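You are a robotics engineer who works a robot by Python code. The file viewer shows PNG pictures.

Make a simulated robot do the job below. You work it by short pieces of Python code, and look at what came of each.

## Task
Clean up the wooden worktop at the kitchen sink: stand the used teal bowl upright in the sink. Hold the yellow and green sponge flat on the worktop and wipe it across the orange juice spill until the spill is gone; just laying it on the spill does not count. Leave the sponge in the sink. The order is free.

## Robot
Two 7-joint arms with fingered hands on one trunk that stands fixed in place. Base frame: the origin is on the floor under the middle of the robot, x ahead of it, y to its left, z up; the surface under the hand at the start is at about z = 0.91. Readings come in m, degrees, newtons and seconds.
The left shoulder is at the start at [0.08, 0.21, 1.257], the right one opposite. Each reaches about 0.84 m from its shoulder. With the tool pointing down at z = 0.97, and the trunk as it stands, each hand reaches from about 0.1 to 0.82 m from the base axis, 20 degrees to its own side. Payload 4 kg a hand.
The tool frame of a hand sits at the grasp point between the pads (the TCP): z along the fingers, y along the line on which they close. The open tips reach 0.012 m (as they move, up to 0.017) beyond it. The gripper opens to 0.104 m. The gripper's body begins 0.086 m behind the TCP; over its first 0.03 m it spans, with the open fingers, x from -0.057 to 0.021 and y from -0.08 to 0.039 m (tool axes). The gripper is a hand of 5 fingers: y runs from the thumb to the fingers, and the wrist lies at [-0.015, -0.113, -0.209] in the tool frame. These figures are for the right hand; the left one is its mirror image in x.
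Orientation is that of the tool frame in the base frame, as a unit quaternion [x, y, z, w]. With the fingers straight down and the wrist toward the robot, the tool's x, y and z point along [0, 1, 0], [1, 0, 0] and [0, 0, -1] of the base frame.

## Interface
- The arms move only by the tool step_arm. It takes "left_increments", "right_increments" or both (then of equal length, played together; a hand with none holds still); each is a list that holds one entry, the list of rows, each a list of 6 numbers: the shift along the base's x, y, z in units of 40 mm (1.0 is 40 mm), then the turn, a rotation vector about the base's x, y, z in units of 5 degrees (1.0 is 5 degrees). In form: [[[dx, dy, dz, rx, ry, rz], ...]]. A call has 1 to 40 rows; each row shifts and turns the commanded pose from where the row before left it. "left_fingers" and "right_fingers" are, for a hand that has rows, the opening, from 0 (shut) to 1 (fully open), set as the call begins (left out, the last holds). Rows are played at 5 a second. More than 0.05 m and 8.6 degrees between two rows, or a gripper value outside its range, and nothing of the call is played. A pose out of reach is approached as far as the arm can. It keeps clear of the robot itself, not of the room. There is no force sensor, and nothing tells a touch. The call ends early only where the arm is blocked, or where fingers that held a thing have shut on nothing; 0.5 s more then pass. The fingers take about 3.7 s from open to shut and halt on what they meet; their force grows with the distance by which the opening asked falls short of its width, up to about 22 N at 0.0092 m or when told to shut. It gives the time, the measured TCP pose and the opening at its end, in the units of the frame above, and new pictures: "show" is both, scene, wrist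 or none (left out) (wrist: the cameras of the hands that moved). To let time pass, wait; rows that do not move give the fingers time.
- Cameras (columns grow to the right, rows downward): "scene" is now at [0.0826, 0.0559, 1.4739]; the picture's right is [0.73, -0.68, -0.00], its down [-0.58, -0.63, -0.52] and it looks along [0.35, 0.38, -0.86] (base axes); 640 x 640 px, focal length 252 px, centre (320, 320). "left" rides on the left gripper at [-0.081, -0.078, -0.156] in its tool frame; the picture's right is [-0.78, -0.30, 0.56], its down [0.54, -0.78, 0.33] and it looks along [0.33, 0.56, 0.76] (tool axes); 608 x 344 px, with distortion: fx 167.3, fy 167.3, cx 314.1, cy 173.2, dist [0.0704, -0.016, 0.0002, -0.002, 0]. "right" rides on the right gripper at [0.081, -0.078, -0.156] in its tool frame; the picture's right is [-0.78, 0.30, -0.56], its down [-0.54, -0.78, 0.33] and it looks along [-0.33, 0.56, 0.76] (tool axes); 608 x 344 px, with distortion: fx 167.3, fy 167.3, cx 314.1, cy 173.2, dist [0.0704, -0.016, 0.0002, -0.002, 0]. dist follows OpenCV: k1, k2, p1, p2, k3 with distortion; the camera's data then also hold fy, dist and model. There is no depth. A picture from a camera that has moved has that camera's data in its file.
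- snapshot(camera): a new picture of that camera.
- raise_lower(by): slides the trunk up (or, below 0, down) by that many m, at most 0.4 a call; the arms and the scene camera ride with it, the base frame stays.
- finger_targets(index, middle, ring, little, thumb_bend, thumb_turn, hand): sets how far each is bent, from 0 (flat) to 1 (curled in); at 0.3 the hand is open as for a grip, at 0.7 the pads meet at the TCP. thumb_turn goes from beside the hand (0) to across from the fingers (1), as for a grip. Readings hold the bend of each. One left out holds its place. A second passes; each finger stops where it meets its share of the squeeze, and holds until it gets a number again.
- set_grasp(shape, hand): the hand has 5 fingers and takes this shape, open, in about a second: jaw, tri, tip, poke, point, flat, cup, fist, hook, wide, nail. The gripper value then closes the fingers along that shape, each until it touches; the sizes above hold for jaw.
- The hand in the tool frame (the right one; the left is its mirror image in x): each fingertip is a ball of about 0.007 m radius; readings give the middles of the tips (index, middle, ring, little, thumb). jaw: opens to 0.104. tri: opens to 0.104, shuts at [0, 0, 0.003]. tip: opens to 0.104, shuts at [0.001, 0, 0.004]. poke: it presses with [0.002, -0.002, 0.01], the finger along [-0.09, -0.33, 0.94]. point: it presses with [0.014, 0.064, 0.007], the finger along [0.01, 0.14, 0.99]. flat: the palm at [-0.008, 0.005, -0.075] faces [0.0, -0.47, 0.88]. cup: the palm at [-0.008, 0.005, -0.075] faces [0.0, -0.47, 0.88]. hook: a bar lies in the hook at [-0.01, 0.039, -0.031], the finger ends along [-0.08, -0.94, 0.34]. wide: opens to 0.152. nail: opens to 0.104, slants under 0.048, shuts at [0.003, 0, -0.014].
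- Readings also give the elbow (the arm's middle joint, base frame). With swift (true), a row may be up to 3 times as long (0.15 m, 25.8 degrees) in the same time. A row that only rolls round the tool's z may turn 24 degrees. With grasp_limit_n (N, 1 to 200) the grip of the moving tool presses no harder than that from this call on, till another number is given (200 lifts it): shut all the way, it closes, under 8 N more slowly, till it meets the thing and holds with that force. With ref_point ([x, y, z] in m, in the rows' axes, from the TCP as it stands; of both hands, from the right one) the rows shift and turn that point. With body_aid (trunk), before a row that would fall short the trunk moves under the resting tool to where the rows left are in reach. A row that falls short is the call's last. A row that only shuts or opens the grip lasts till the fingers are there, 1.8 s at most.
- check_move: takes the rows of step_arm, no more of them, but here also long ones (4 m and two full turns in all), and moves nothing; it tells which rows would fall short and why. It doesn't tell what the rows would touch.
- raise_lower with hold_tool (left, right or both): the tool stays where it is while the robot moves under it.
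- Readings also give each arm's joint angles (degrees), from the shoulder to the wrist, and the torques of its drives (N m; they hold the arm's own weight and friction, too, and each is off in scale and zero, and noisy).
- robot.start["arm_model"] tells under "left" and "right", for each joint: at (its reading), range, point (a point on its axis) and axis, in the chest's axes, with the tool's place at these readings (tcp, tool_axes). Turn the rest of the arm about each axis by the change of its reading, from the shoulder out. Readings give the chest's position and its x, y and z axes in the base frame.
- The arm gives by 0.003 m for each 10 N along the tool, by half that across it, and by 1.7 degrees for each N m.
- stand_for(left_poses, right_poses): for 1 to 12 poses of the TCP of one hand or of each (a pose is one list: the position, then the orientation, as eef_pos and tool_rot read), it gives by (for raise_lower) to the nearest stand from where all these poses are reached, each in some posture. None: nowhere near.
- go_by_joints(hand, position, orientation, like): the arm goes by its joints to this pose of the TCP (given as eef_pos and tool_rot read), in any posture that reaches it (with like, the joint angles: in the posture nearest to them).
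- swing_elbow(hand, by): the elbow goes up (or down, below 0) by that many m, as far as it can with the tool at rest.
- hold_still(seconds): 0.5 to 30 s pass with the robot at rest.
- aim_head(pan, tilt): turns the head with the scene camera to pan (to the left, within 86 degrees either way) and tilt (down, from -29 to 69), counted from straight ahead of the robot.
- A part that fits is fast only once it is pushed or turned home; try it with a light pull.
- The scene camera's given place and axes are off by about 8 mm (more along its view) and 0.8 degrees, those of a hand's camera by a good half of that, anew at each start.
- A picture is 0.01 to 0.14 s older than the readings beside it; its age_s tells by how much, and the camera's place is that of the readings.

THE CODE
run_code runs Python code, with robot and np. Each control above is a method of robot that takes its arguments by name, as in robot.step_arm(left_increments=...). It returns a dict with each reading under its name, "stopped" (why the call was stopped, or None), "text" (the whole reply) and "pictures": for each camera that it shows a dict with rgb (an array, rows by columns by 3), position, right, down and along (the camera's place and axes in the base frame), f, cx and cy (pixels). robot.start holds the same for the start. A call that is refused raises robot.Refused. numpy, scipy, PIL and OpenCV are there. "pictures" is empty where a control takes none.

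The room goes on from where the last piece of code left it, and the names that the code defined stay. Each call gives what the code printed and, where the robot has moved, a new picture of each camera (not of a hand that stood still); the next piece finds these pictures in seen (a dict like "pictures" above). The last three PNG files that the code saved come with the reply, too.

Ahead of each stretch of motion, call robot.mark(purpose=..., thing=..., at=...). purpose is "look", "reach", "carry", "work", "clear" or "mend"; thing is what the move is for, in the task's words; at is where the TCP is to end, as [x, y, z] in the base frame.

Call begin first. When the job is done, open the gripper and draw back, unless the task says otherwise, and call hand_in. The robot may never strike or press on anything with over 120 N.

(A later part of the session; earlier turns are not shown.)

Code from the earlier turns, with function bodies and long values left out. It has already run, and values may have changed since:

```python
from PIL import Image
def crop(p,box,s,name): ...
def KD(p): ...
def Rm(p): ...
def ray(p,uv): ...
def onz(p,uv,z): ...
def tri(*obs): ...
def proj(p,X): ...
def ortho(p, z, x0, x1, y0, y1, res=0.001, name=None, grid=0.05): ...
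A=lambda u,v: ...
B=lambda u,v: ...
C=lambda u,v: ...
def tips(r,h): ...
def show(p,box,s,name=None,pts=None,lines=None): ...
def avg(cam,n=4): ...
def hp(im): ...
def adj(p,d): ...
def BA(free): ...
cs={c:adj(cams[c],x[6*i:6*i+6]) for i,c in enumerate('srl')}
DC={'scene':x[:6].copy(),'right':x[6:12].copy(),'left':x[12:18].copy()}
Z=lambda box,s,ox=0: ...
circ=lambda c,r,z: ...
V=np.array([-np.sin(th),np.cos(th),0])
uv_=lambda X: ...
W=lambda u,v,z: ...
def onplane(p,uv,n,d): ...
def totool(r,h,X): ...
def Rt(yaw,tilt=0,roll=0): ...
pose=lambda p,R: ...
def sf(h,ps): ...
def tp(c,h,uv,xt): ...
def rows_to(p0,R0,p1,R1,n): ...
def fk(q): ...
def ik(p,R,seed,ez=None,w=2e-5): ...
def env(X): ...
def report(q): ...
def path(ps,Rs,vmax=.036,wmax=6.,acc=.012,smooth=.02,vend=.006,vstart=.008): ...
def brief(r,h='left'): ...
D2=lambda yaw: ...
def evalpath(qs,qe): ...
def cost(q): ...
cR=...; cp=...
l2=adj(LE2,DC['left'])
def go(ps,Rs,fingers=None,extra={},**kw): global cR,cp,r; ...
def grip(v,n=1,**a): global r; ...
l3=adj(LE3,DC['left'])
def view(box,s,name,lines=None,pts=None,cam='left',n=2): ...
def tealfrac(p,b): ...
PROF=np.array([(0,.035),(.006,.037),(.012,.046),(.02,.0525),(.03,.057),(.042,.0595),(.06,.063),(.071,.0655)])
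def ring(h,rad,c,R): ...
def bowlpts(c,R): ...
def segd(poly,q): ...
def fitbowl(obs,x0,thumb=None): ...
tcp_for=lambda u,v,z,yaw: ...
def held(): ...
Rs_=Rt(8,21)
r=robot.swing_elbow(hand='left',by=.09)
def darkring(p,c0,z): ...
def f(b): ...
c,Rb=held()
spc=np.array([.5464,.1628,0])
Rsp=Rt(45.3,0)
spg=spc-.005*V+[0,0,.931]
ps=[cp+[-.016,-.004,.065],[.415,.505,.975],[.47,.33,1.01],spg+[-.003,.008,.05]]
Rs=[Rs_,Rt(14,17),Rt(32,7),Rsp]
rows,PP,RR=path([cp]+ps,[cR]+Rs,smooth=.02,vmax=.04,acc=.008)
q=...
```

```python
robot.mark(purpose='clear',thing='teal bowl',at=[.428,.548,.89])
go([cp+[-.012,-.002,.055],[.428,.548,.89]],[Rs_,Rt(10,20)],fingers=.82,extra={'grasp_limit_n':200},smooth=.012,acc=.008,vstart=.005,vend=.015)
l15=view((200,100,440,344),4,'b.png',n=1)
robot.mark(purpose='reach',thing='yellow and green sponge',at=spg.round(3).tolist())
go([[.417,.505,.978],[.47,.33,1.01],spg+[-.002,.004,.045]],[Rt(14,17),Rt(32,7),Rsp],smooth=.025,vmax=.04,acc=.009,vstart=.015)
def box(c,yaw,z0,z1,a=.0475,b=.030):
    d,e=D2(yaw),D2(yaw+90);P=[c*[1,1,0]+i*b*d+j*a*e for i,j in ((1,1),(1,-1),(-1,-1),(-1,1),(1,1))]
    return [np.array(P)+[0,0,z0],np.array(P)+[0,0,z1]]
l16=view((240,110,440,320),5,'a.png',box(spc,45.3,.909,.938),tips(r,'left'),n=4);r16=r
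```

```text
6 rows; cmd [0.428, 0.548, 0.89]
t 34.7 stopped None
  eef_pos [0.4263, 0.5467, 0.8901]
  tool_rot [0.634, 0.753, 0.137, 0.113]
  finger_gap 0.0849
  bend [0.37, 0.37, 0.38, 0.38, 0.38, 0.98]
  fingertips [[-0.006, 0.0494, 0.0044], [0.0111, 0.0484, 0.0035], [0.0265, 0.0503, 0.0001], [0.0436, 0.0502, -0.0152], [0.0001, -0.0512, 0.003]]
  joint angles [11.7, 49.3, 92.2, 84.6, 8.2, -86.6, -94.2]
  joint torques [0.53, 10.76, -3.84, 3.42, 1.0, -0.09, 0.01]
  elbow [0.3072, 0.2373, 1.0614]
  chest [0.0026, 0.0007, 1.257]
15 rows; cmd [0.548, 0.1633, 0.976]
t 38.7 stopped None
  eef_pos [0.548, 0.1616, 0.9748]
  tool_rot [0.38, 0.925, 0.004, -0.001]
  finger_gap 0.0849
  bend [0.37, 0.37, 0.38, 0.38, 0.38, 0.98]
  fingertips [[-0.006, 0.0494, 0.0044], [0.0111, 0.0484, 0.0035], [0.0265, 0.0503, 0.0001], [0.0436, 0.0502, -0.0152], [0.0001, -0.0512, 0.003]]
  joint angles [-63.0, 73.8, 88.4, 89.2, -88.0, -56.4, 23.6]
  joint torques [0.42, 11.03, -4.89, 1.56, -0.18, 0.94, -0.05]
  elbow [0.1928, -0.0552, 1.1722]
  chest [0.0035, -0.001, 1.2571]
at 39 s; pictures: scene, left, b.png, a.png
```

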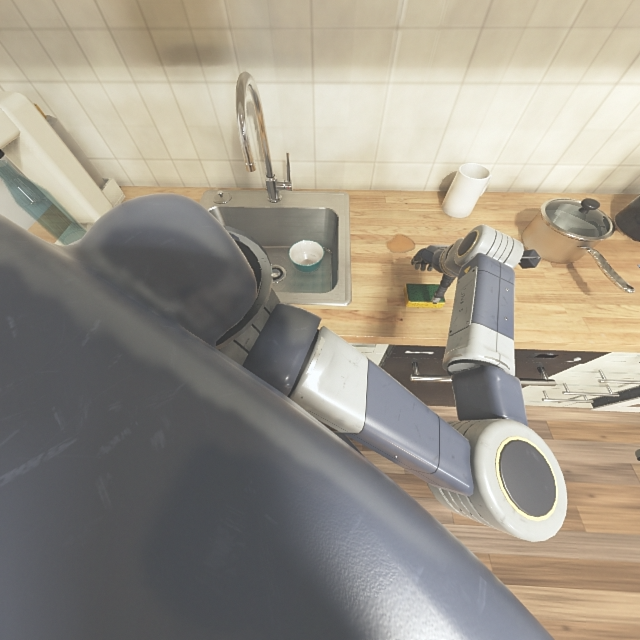

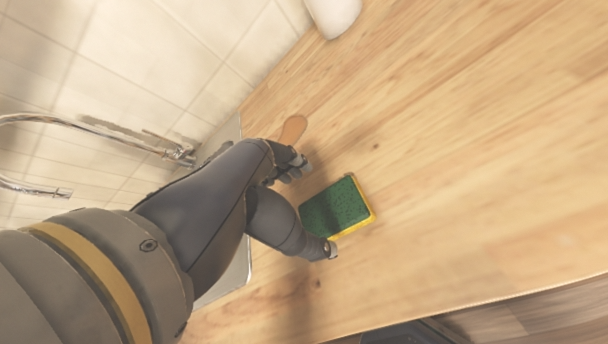

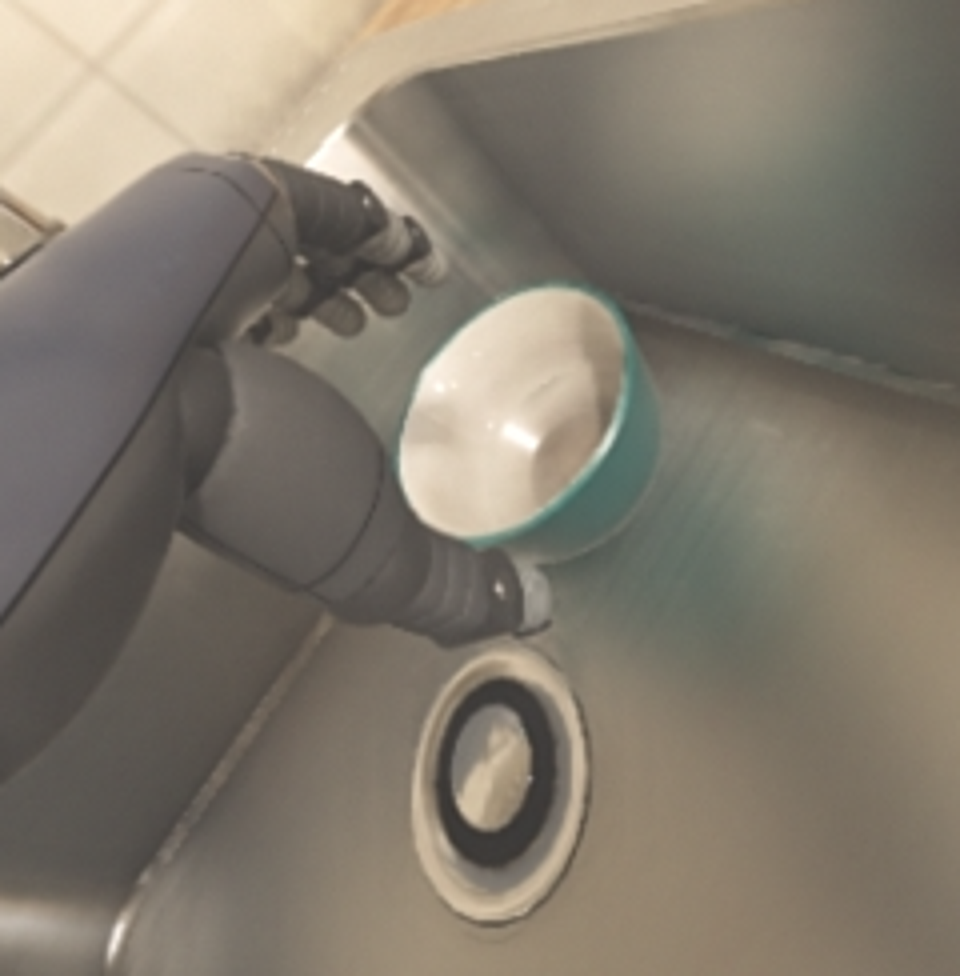

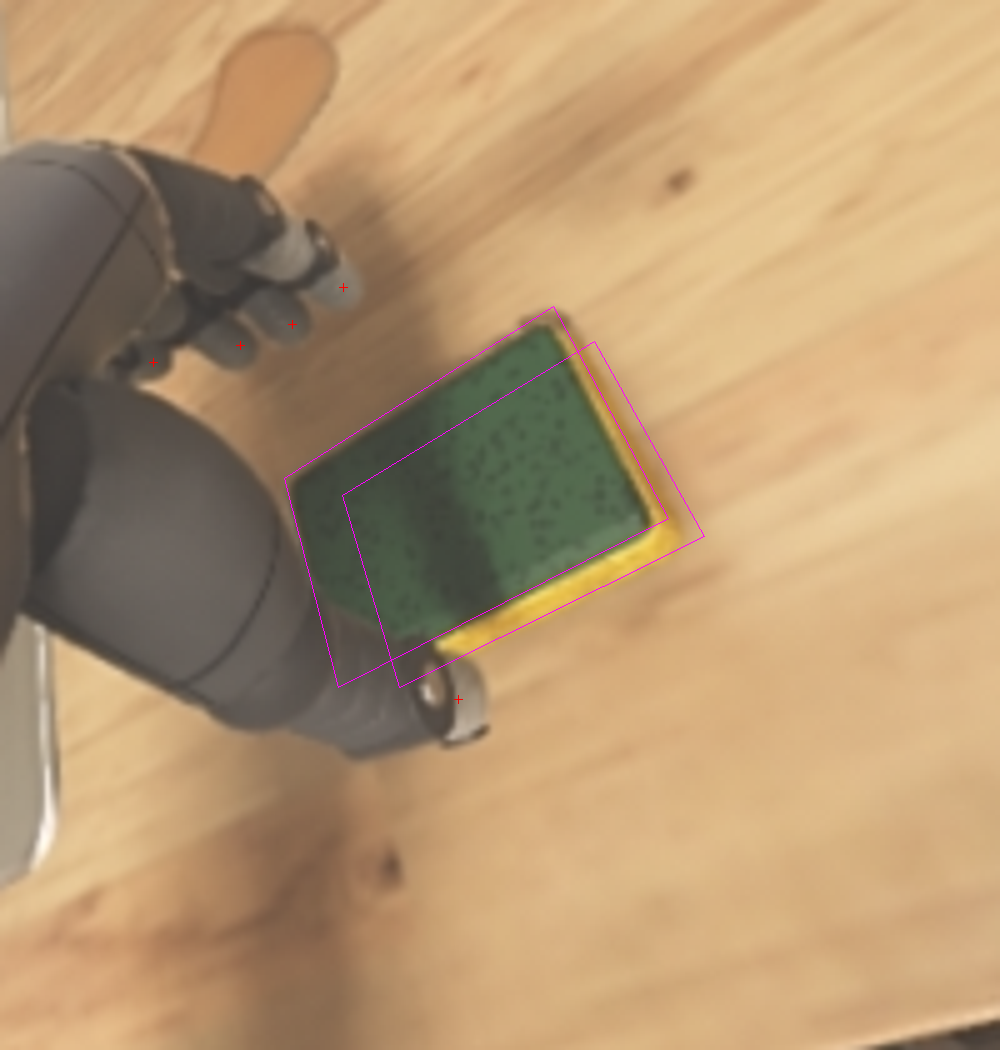

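```python
g=Z((240,110),5)
k=tri((l16,g(678,181)),(l2,Z((265,130),6)(941,685)),(l3,(415.3,248.3)));print(k[0].round(4).tolist(),k[1])
print(onz(l16,g(678,181),.9093).round(4).tolist(),onz(l16,g(390,868),.9093).round(4).tolist())
print([uv_(onz(l16,g(*q),.937)).round(4).tolist() for q in [(287,483),(545,316),(655,525)]],uv_(spc))
spc=spc+.0015*V;spg=spc-.005*V+[0,0,.929]
if abs(k[0][2]-.909)<.004:
    go([spg+[0,.001,0]],[Rsp],fingers=.76,vmax=.015,acc=.005,vend=.004)
    l17=view((240,110,440,320),5,'a.png',box(spc,45.3,.909,.937,.0455,.029),tips(r,'left'),n=2);r17=r
```

```text
[0.6529, 0.1409, 0.9107] [0.0013, 0.0004, 0.0009]
[0.6523, 0.1418, 0.9093] [0.452, 0.1605, 0.9093]
[[0.5274, -0.2299, 0.937], [0.5275, -0.3217, 0.937], [0.4681, -0.3211, 0.937]] [ 0.498 -0.277  0.   ]
5 rows; cmd [0.5489, 0.1614, 0.929]
t 40.0 stopped None
  eef_pos [0.5489, 0.1612, 0.9283]
  tool_rot [0.38, 0.925, 0.004, -0.001]
  finger_gap 0.0799
  bend [0.4, 0.39, 0.4, 0.39, 0.39, 0.99]
  fingertips [[-0.0063, 0.0468, 0.0041], [0.0104, 0.0462, 0.0044], [0.0266, 0.0468, -0.0004], [0.0429, 0.0475, -0.0149], [0.0003, -0.0488, 0.0034]]
  joint angles [-63.0, 68.1, 91.5, 86.0, -84.6, -52.9, 27.3]
  joint torques [0.12, 11.33, -4.54, 2.08, -0.27, 0.95, 0.04]
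  elbow [0.1894, -0.0475, 1.1466]
  chest [0.0035, -0.0009, 1.2571]
at 40 s; pictures: scene, left, a.png
```

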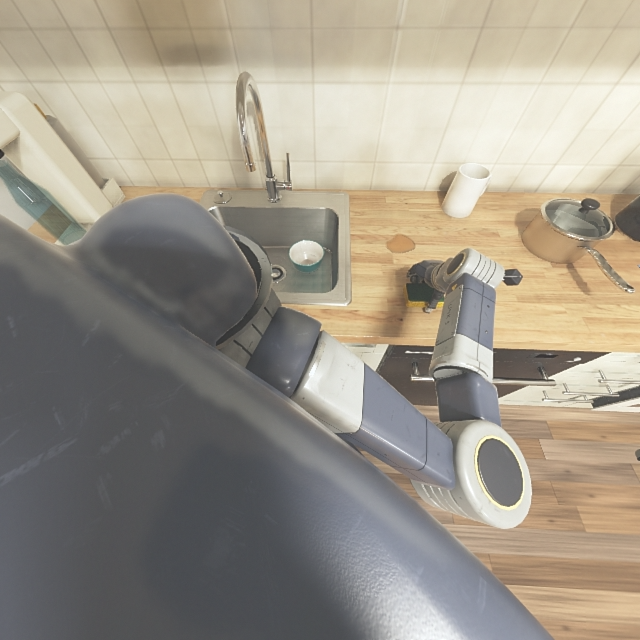

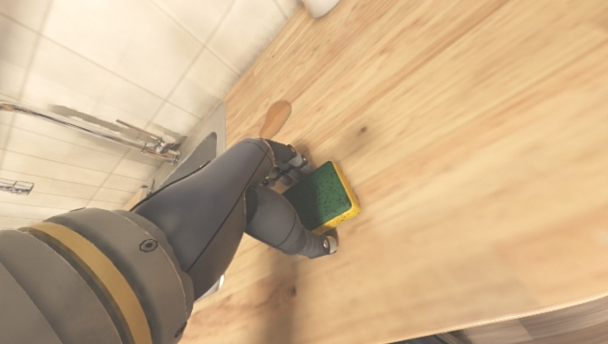

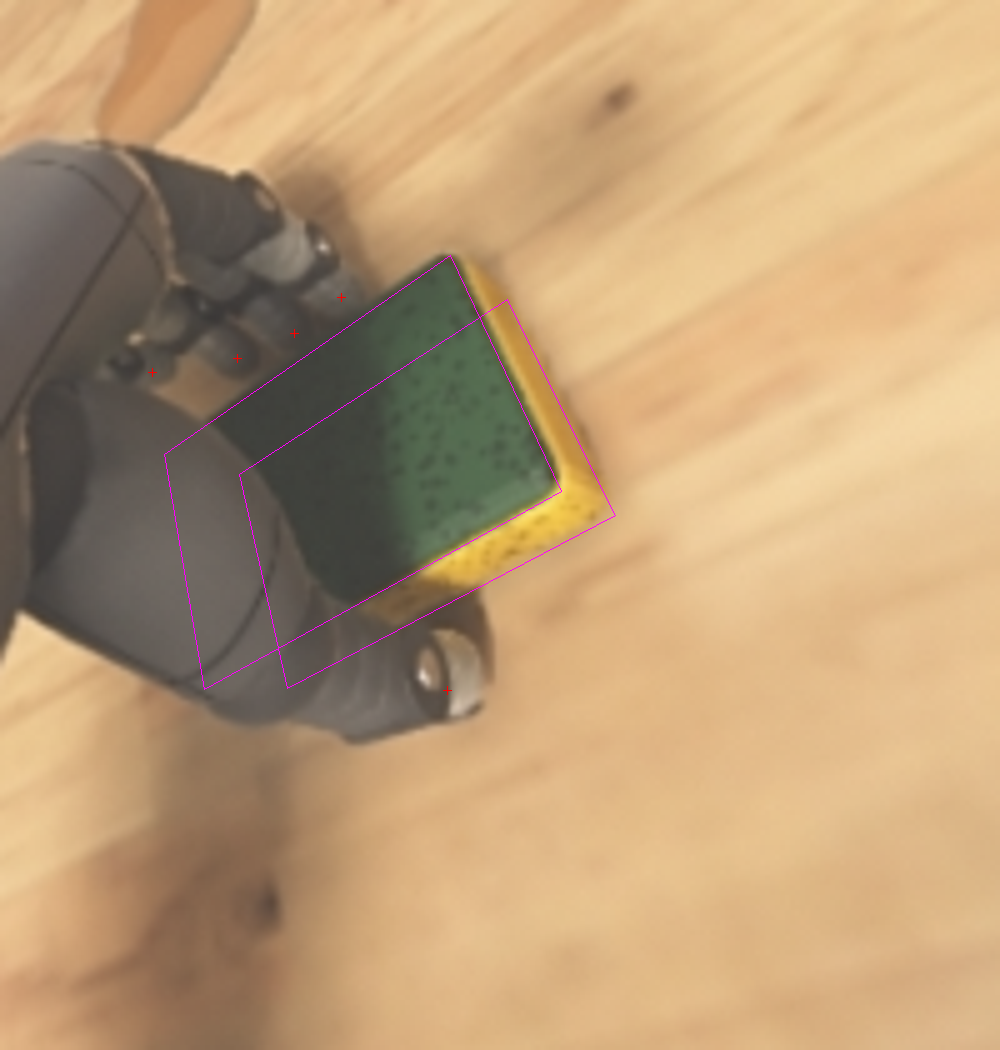

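```python
grip(0,1,grasp_limit_n=15)
l18=view((240,110,440,320),5,'a.png',box(spc,45.3,.909,.937,.0455,.029),tips(r,'left'),n=2);r18=r
im=ortho(cs['r'],.9095,.60,.74,.26,.40,.0002,'b.png',.02)
```

```text
t 44.1 stopped None
  eef_pos [0.55, 0.1619, 0.9291]
  tool_rot [0.38, 0.925, 0.004, -0.001]
  finger_gap 0.0152
  bend [0.72, 0.72, 0.71, 0.46, 0.55, 0.99]
  fingertips [[-0.0056, -0.0002, 0.0027], [0.0106, -0.0002, 0.0033], [0.0283, 0.0018, 0.0003], [0.042, 0.0409, -0.0124], [-0.0024, -0.0343, 0.0022]]
  joint angles [-63.0, 68.2, 91.4, 86.0, -84.6, -53.0, 27.2]
  joint torques [0.42, 10.62, -4.73, 1.99, -0.29, 0.92, 0.03]
  elbow [0.1894, -0.0475, 1.1466]
  chest [0.0032, -0.0011, 1.2571]
at 44 s; pictures: scene, left, a.png, b.png
```

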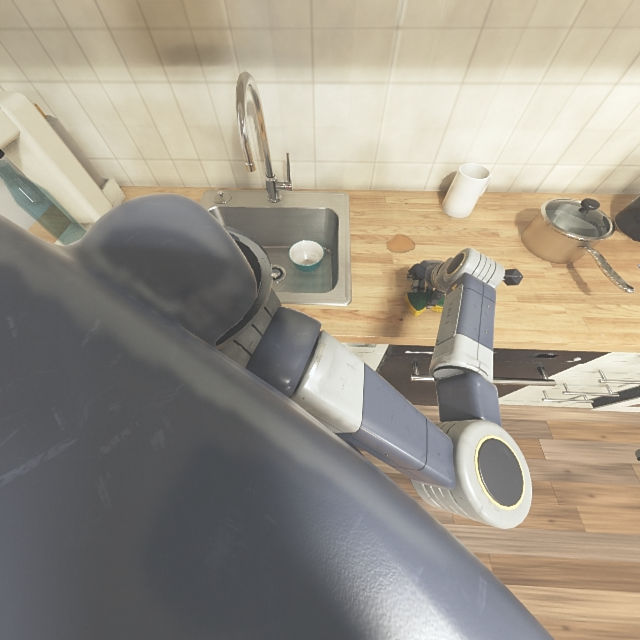

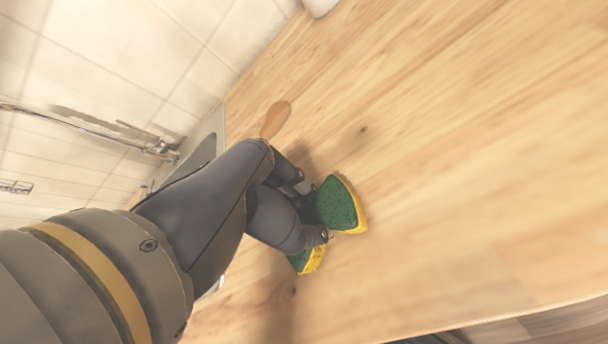

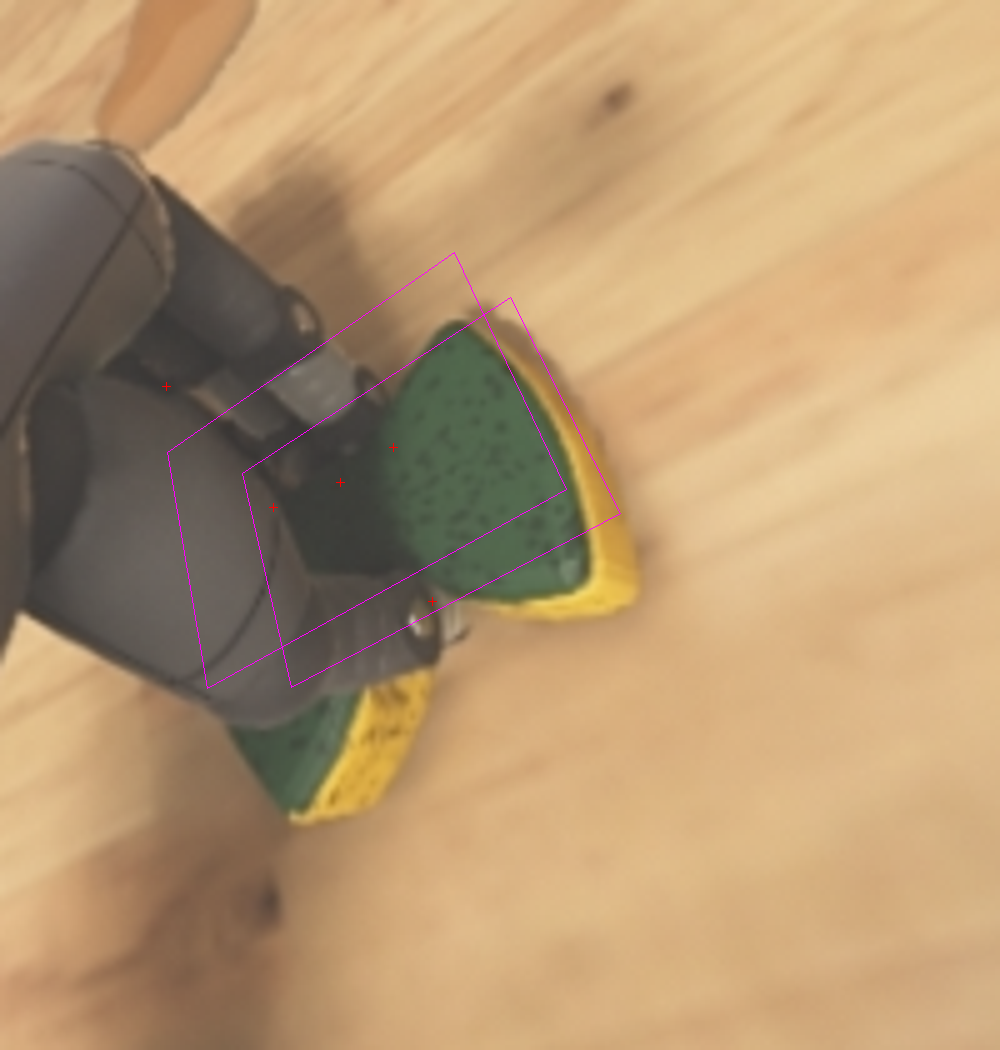

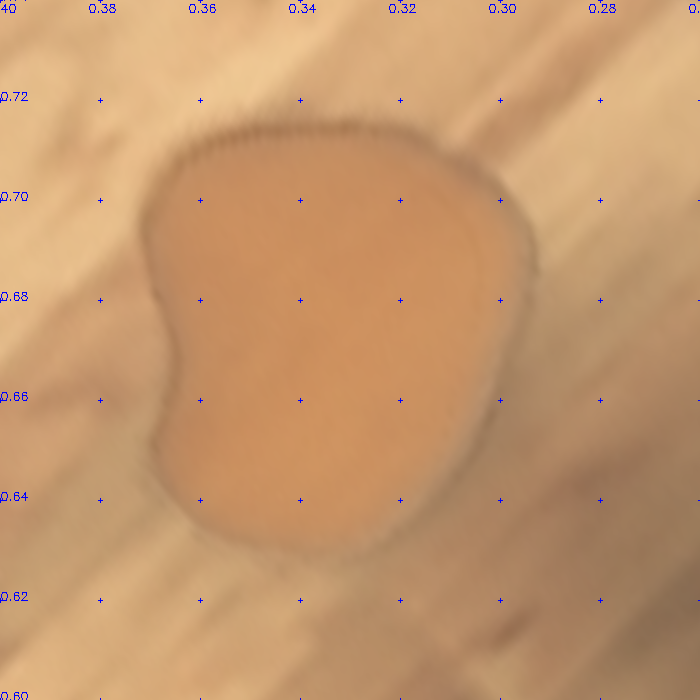

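```python
robot.mark(purpose='mend',thing='yellow and green sponge',at=cp.round(3).tolist())
grip(.37,1)
l19=view((240,110,440,320),5,'a.png',box(spc,45.3,.909,.937,.0455,.029),tips(r,'left'),n=2);r19=r
a=show(avg('scene',3),(390,250,470,330),8);b=show(avg('right',3),(0,0,128,80),8);Image.fromarray(np.hstack([a,b])).save('b.png')
```

```text
t 45.5 stopped None
  eef_pos [0.5502, 0.1622, 0.9288]
  tool_rot [0.38, 0.925, 0.004, -0.001]
  finger_gap 0.0424
  bend [0.53, 0.53, 0.55, 0.57, 0.56, 1.0]
  fingertips [[-0.0058, 0.0294, 0.003], [0.0106, 0.0295, 0.0038], [0.0279, 0.0267, -0.0003], [0.0422, 0.027, -0.0129], [-0.0009, -0.0239, 0.0022]]
  joint angles [-63.0, 68.2, 91.4, 86.0, -84.6, -52.9, 27.3]
  joint torques [0.12, 10.78, -4.91, 2.02, -0.3, 0.84, 0.06]
  elbow [0.1894, -0.0475, 1.1466]
  chest [0.0035, -0.0009, 1.2571]
at 46 s; pictures: scene, left, a.png, b.png
```

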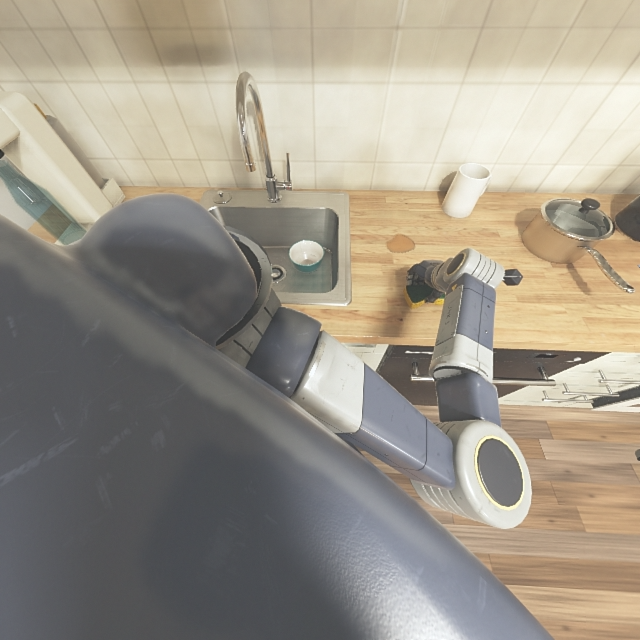

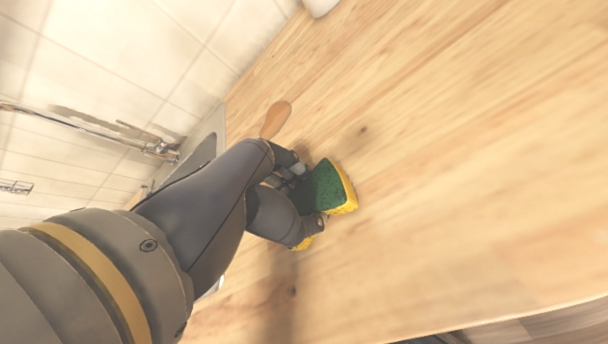

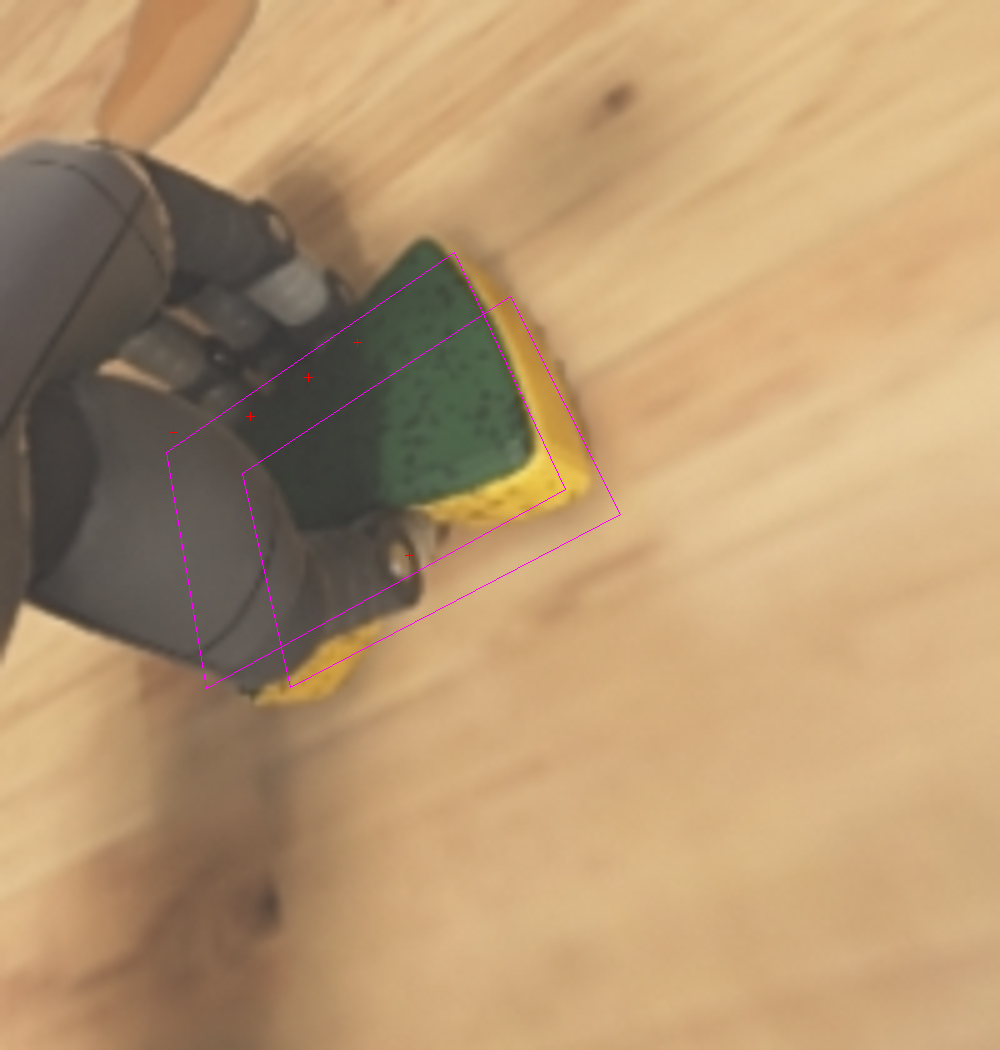

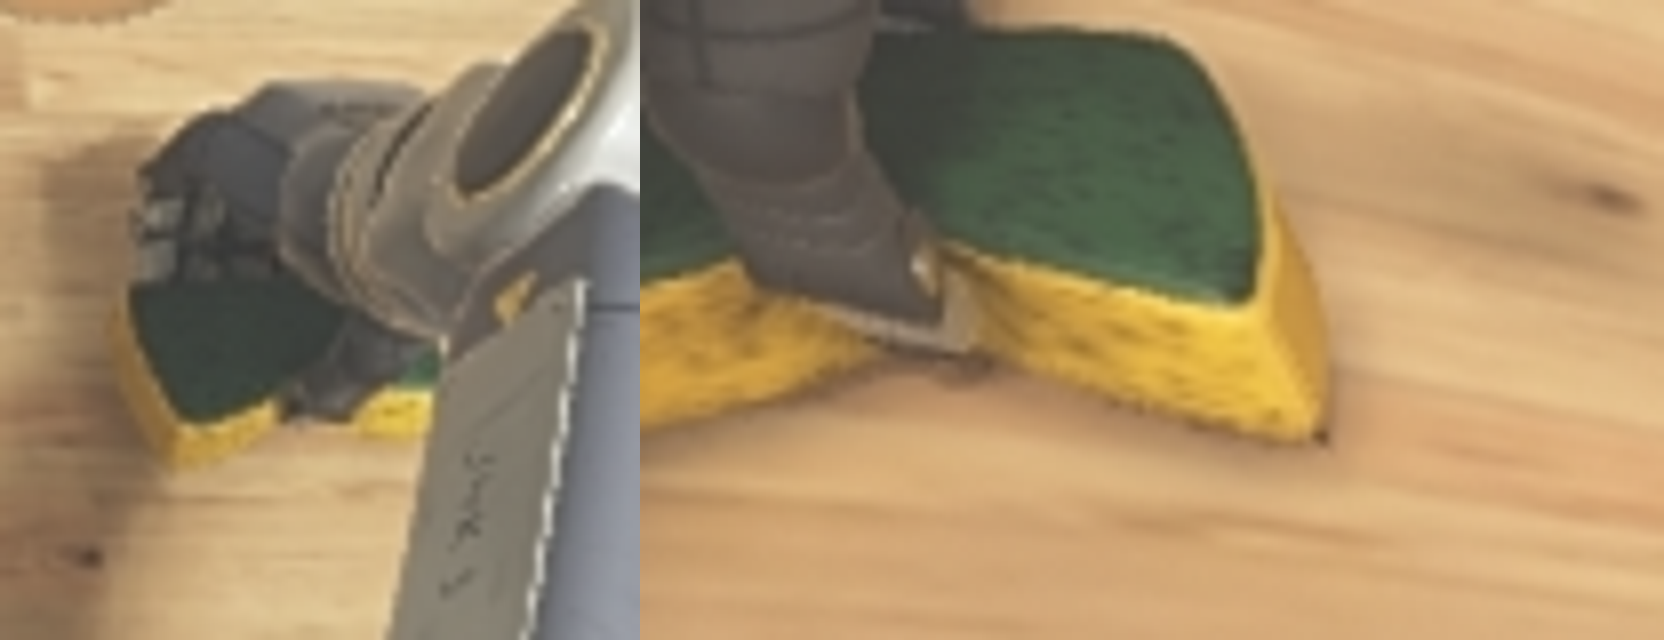

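```python
zw=.925
st=W(.622,-.264,zw)
robot.mark(purpose='carry',thing='yellow and green sponge',at=st.round(3).tolist())
go([W(.515,-.279,.946),W(.595,-.267,.946),st],[Rsp]*3,vmax=.025,acc=.008,smooth=.01,vend=.006)
l20=view((240,110,440,320),4,'a.png',None,None,n=1)
en=W(.785,-.262,zw)
robot.mark(purpose='work',thing='orange juice spill',at=en.round(3).tolist())
go([en],[Rsp],vmax=.018,acc=.008)
l21=view((240,110,440,344),4,'b.png',None,None,n=2)
s21=view((350,190,480,310),7,'c.png',cam='scene')
```

```text
8 rows; cmd [0.6234, 0.2608, 0.925]
t 47.9 stopped None
  eef_pos [0.6207, 0.26, 0.926]
  tool_rot [0.38, 0.925, 0.003, -0.001]
  finger_gap 0.0388
  bend [0.53, 0.55, 0.58, 0.59, 0.55, 1.0]
  fingertips [[-0.0064, 0.0295, 0.0039], [0.0111, 0.0257, 0.0037], [0.0278, 0.0237, 0.0003], [0.0432, 0.0223, -0.0125], [-0.0014, -0.0293, 0.0035]]
  joint angles [-39.7, 70.5, 88.9, 71.3, -81.8, -48.7, 17.5]
  joint torques [0.32, 11.58, -4.0, 1.81, -0.19, 0.93, 0.04]
  elbow [0.2831, 0.0119, 1.1561]
  chest [0.0033, -0.0009, 1.2573]
10 rows; cmd [0.7358, 0.3788, 0.925]
t 50.5 stopped None
  eef_pos [0.7342, 0.3793, 0.9254]
  tool_rot [0.38, 0.925, 0.003, -0.002]
  finger_gap 0.0385
  bend [0.53, 0.55, 0.58, 0.59, 0.54, 1.0]
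  fingertips [[-0.0054, 0.028, 0.0037], [0.0111, 0.0257, 0.0037], [0.0278, 0.0237, 0.0003], [0.0432, 0.0223, -0.0125], [-0.0009, -0.0307, 0.0024]]
  joint angles [-0.3, 75.2, 76.1, 20.7, -92.4, -48.4, 34.5]
  joint torques [0.82, 16.69, -1.91, 1.23, -0.42, 0.88, 0.04]
  elbow [0.3694, 0.1902, 1.1787]
  chest [0.0029, -0.0014, 1.2569]
at 50 s; pictures: scene, left, a.png, b.png, c.png
```

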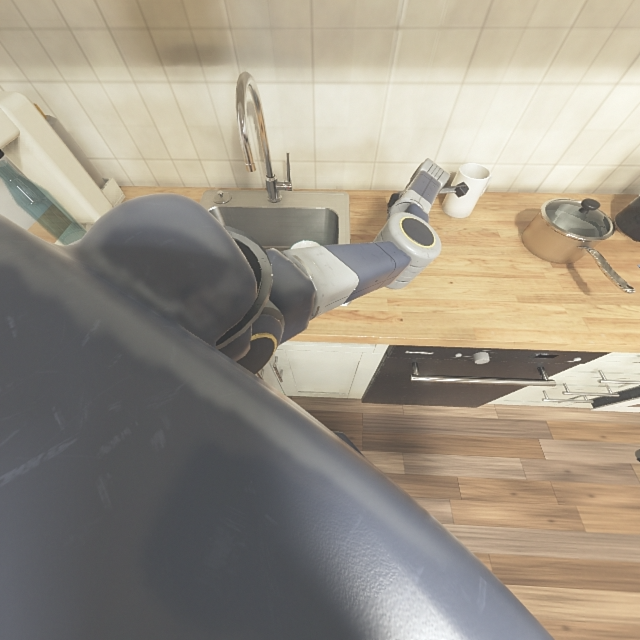

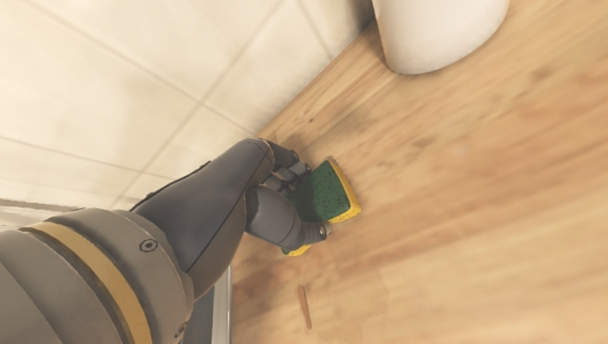

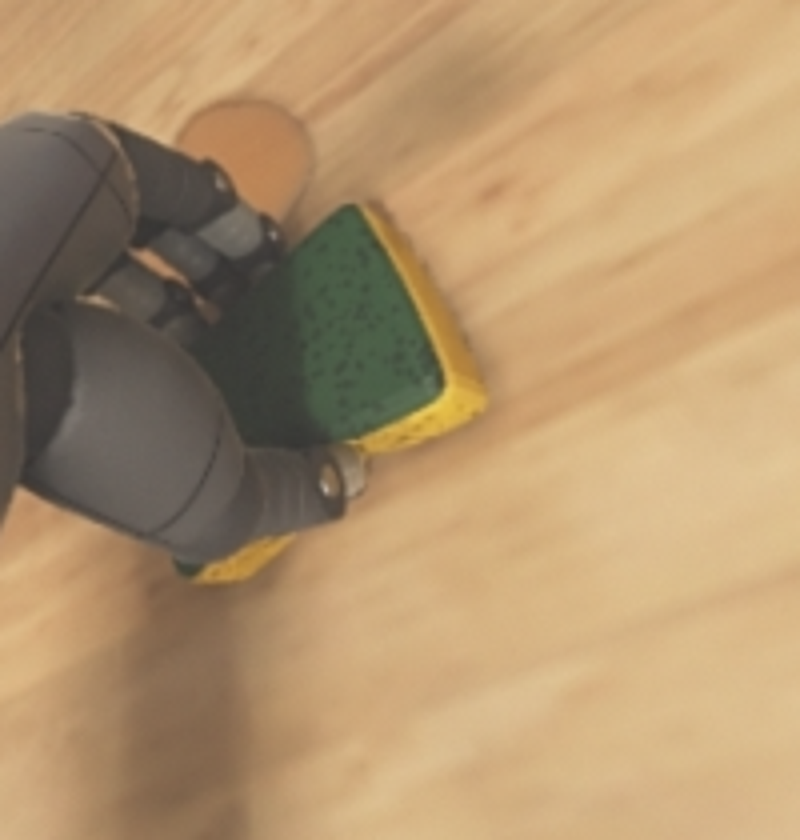

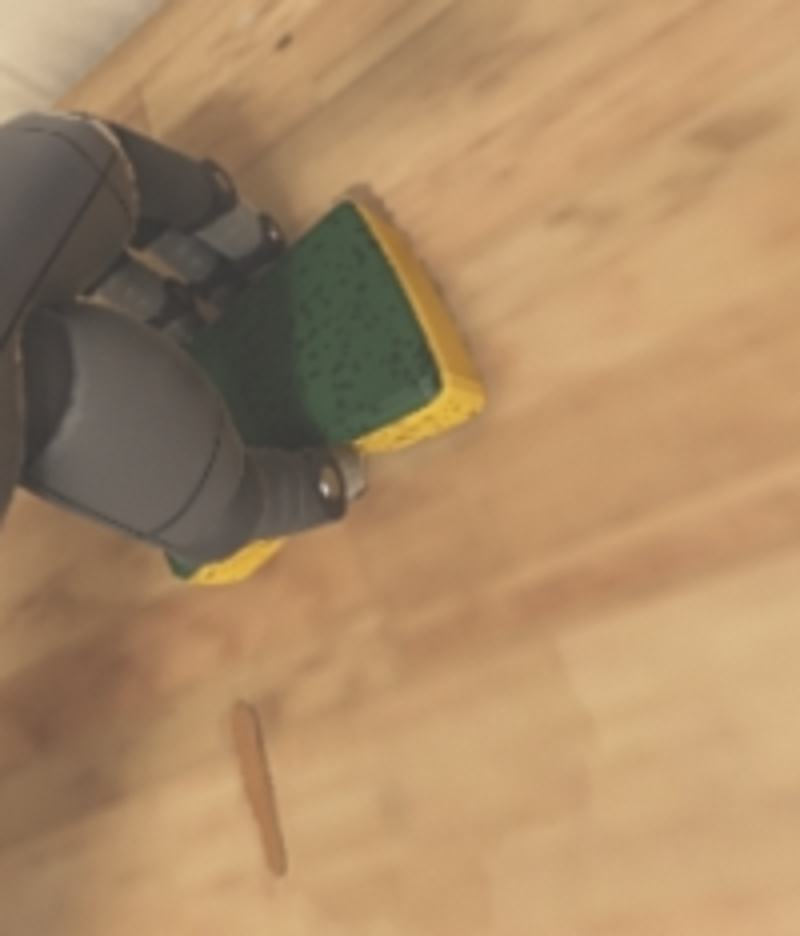

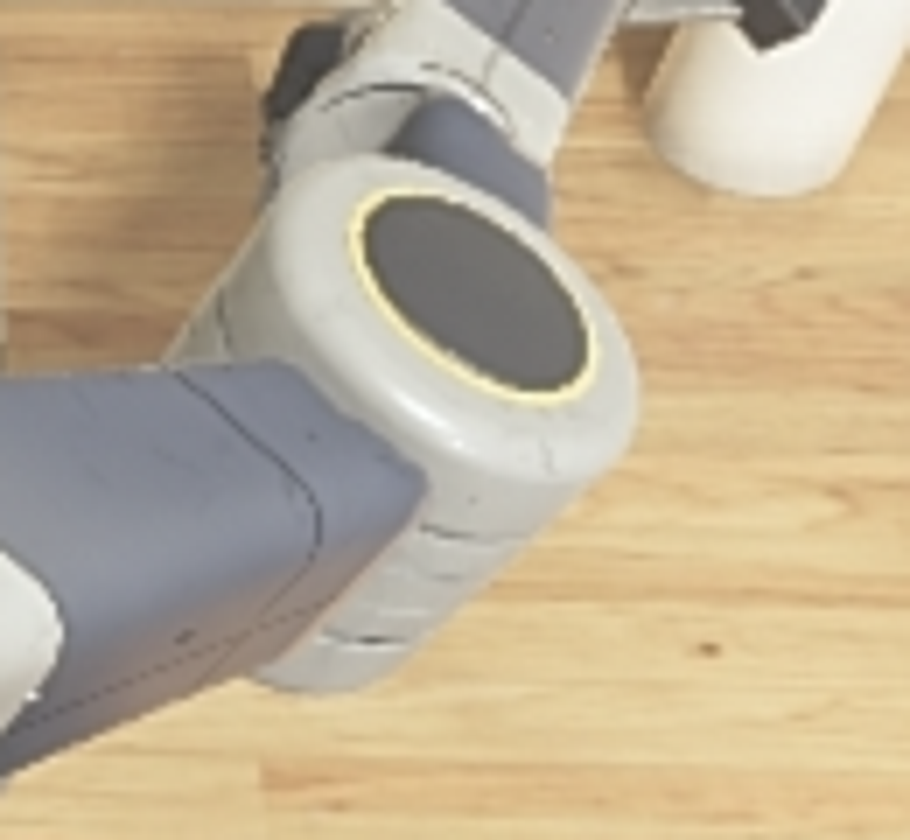

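```python
g=Z((240,110),4);print([uv_(onz(l21,g(*q),.9095)) for q in [(243,702),(278,875)]])
en=W(.625,-.228,zw)
robot.mark(purpose='work',thing='orange juice spill',at=en.round(3).tolist())
go([W(.778,-.228,zw),en],[Rsp]*2,vmax=.018,acc=.008,smooth=.01)
l22=view((220,60,440,300),4,'b.png',None,None,n=3)
s22=view((340,190,470,300),8,'c.png',cam='scene',n=4)
```

```text
[array([ 0.718, -0.208,  0.909]), array([ 0.684, -0.208,  0.909])]
12 rows; cmd [0.5997, 0.2881, 0.925]
t 53.2 stopped None
  eef_pos [0.5982, 0.2879, 0.9258]
  tool_rot [0.38, 0.925, 0.004, -0.001]
  finger_gap 0.0385
  bend [0.53, 0.55, 0.58, 0.59, 0.55, 1.0]
  fingertips [[-0.0059, 0.029, 0.0043], [0.0111, 0.0257, 0.0037], [0.0278, 0.0237, 0.0003], [0.0432, 0.0223, -0.0125], [-0.0007, -0.0289, 0.0031]]
  joint angles [-39.9, 71.0, 92.0, 78.0, -76.8, -47.0, 8.1]
  joint torques [0.16, 12.15, -4.01, 1.28, -0.16, 0.28, -0.02]
  elbow [0.2865, 0.0133, 1.1581]
  chest [0.0024, -0.0009, 1.256]
at 53 s; pictures: scene, left, b.png, c.png
```

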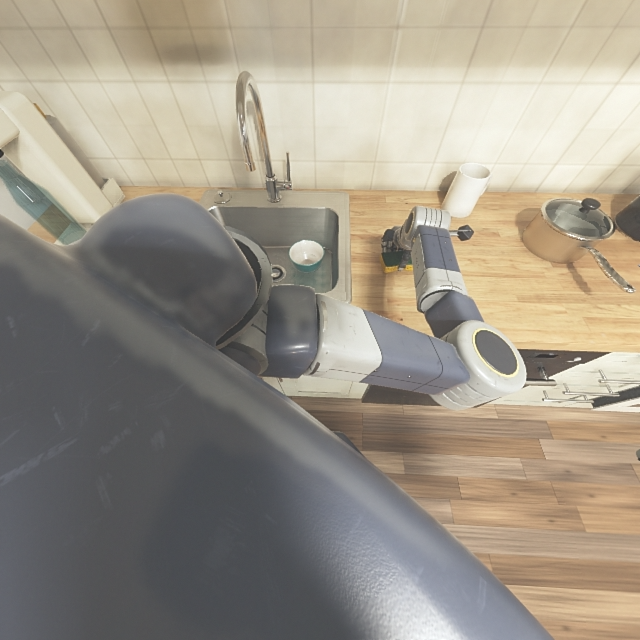

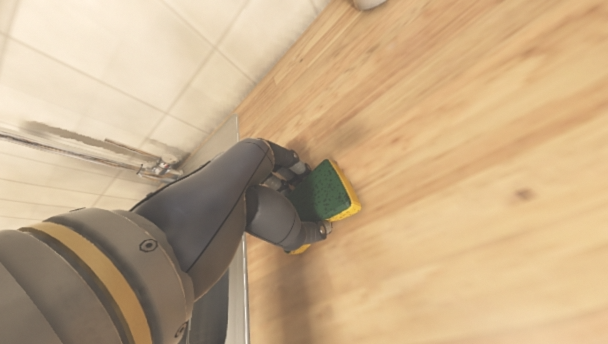

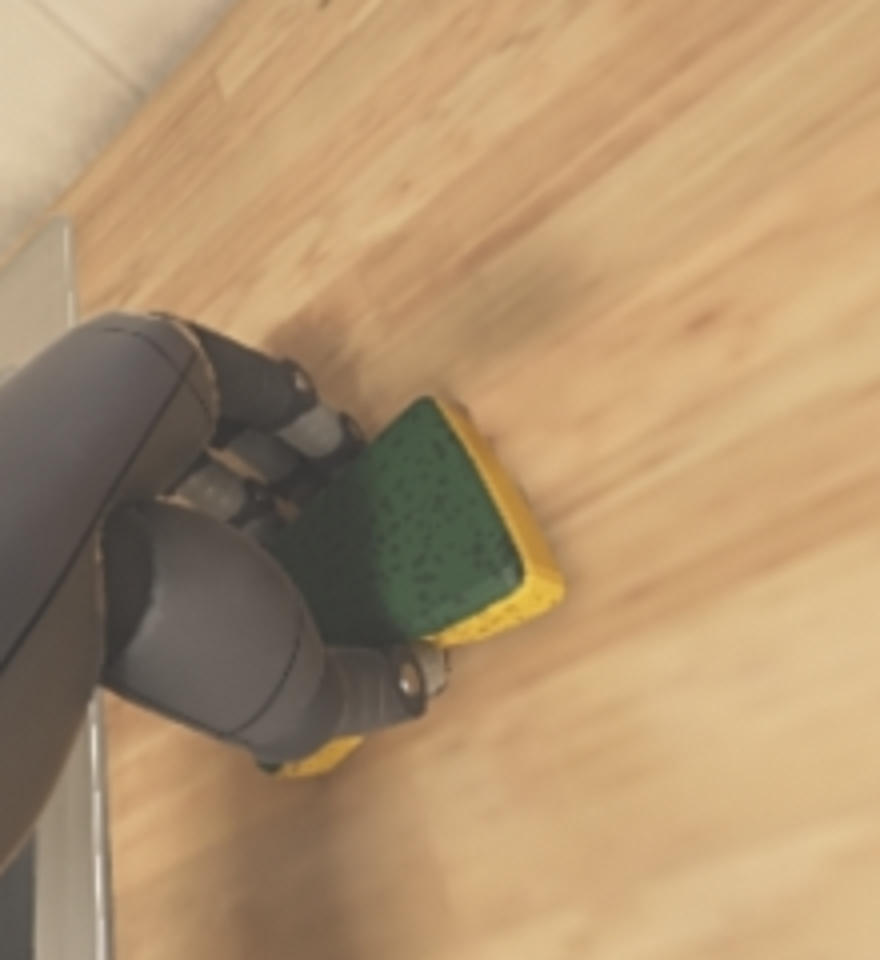

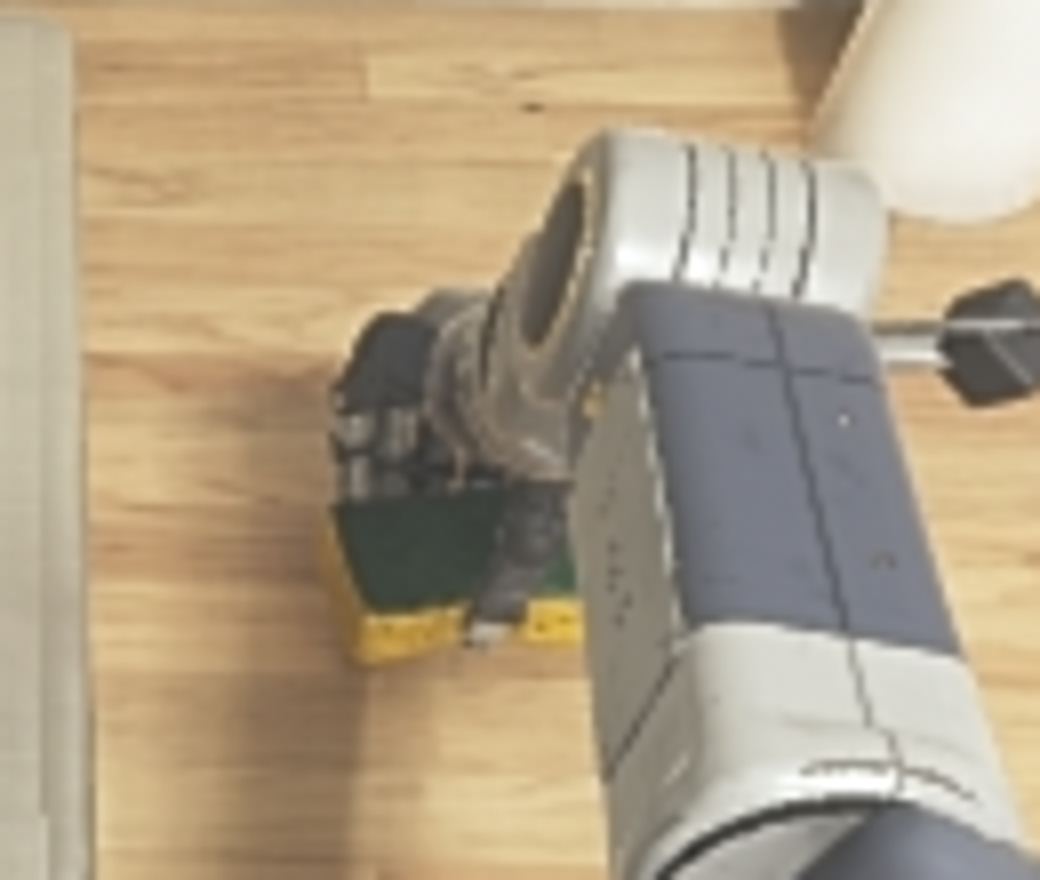

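```python
Rk=Rt(50,0);dst=W(.715,.28,.762)
robot.mark(purpose='carry',thing='yellow and green sponge',at=dst.round(3).tolist())
go([W(.625,-.222,.955),W(.63,-.08,.965)],[Rsp]*2,vmax=.032,acc=.009,smooth=.012,vend=.012)
l23=view((280,20,600,260),4,'b.png',None,None,n=4)
s23=adj(avg('scene',4),DC['scene'])
Image.fromarray(np.hstack([ortho(cs['r'],.9095,.55,.80,.22,.45,.0005),ortho(l23,.9095,.55,.80,.22,.45,.0005),ortho(s23,.9095,.55,.80,.22,.45,.0005)])).save('c.png')
ps=[W(.64,.08,.955),W(.70,.265,.86),dst];Rs=[Rsp,Rk,Rk]
rows,PP,RR=path([cp]+ps,[cR]+Rs,smooth=.025,vmax=.036,acc=.007)
print(robot.check_move(left_increments=[rows])['text'])
q=np.array(r['left_joint angles'])
for i in range(len(PP)):
    q,e=ik(PP[i],RR[i],q)
    if i%2==0 or i==len(PP)-1: print(report(q),'tcp %.3f'%env(PP[i]))
```

```text
8 rows; cmd [0.4973, 0.395, 0.965]
t 55.3 stopped None
  eef_pos [0.4963, 0.3964, 0.9657]
  tool_rot [0.381, 0.925, 0.002, 0.0]
  finger_gap 0.0387
  bend [0.53, 0.55, 0.58, 0.59, 0.55, 1.0]
  fingertips [[-0.0059, 0.029, 0.0043], [0.0111, 0.0257, 0.0037], [0.0278, 0.0237, 0.0003], [0.0432, 0.0223, -0.0125], [-0.0007, -0.0289, 0.0031]]
  joint angles [-32.5, 74.1, 94.7, 100.8, -56.1, -54.8, -29.6]
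  joint torques [0.31, 10.11, -5.44, 1.57, 0.34, 0.74, -0.02]
  elbow [0.3131, 0.0397, 1.1764]
  chest [0.004, -0.0008, 1.2573]
every row is in reach
left fingertips at the last pose, as now bent (base frame): [[0.321, 0.726, 0.758], [0.306, 0.734, 0.758], [0.291, 0.743, 0.762], [0.279, 0.752, 0.774], [0.279, 0.684, 0.759]]
q [-32.  74.  94. 100. -57. -55. -29.] tcp [0.497 0.395 0.965] el [0.314 0.039 1.177] wr [0.407 0.325 1.174] | forearm 0.262 hand 0.158 cam 0.209 tap 0.260 tcp 0.053
q [-29.  73.  95. 102. -53. -57. -35.] tcp [0.478 0.417 0.963] el [0.322 0.053 1.172] wr [0.387 0.347 1.172] | forearm 0.260 hand 0.156 cam 0.207 tap 0.234 tcp 0.050
q [-21.  71.  95. 105. -45. -62. -45.] tcp [0.44  0.458 0.96 ] el [0.338 0.088 1.161] wr [0.35  0.388 1.169] | forearm 0.252 hand 0.168 cam 0.204 tap 0.186 tcp 0.074
q [ -9.  69.  95. 104. -38. -68. -56.] tcp [0.395 0.511 0.952] el [0.353 0.144 1.148] wr [0.305 0.441 1.162] | forearm 0.239 hand 0.174 cam 0.201 tap 0.137 tcp 0.132
q [  3.  65.  95.  98. -33. -69. -62.] tcp [0.362 0.566 0.926] el [0.354 0.204 1.133] wr [0.274 0.494 1.135] | forearm 0.221 hand 0.163 cam 0.184 tap 0.126 tcp 0.149
q [ 16.  63.  94.  87. -30. -67. -65.] tcp [0.333 0.622 0.895] el [0.342 0.263 1.12 ] wr [0.246 0.547 1.105] | forearm 0.196 hand 0.158 cam 0.167 tap 0.143 tcp 0.160
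q [ 28.  61.  92.  75. -28. -63. -68.] tcp [0.306 0.675 0.861] el [0.32  0.317 1.111] wr [0.221 0.598 1.071] | forearm 0.172 hand 0.145 cam 0.155 tap 0.144 tcp 0.126
q [ 36.  57.  93.  62. -25. -55. -69.] tcp [0.299 0.697 0.808] el [0.296 0.341 1.095] wr [0.215 0.62  1.017] | forearm 0.131 hand 0.115 cam 0.136 tap 0.180 tcp 0.073
q [ 40.  55.  93.  53. -24. -49. -70.] tcp [0.299 0.705 0.771] el [0.28  0.354 1.084] wr [0.215 0.628 0.98 ] | forearm 0.106 hand 0.109 cam 0.133 tap 0.206 tcp 0.036
q [ 42.  54.  92.  50. -24. -47. -71.] tcp [0.299 0.707 0.762] el [0.275 0.357 1.082] wr [0.215 0.63  0.971] | forearm 0.100 hand 0.108 cam 0.133 tap 0.210 tcp 0.027
at 55 s; pictures: scene, left, b.png, c.png
```

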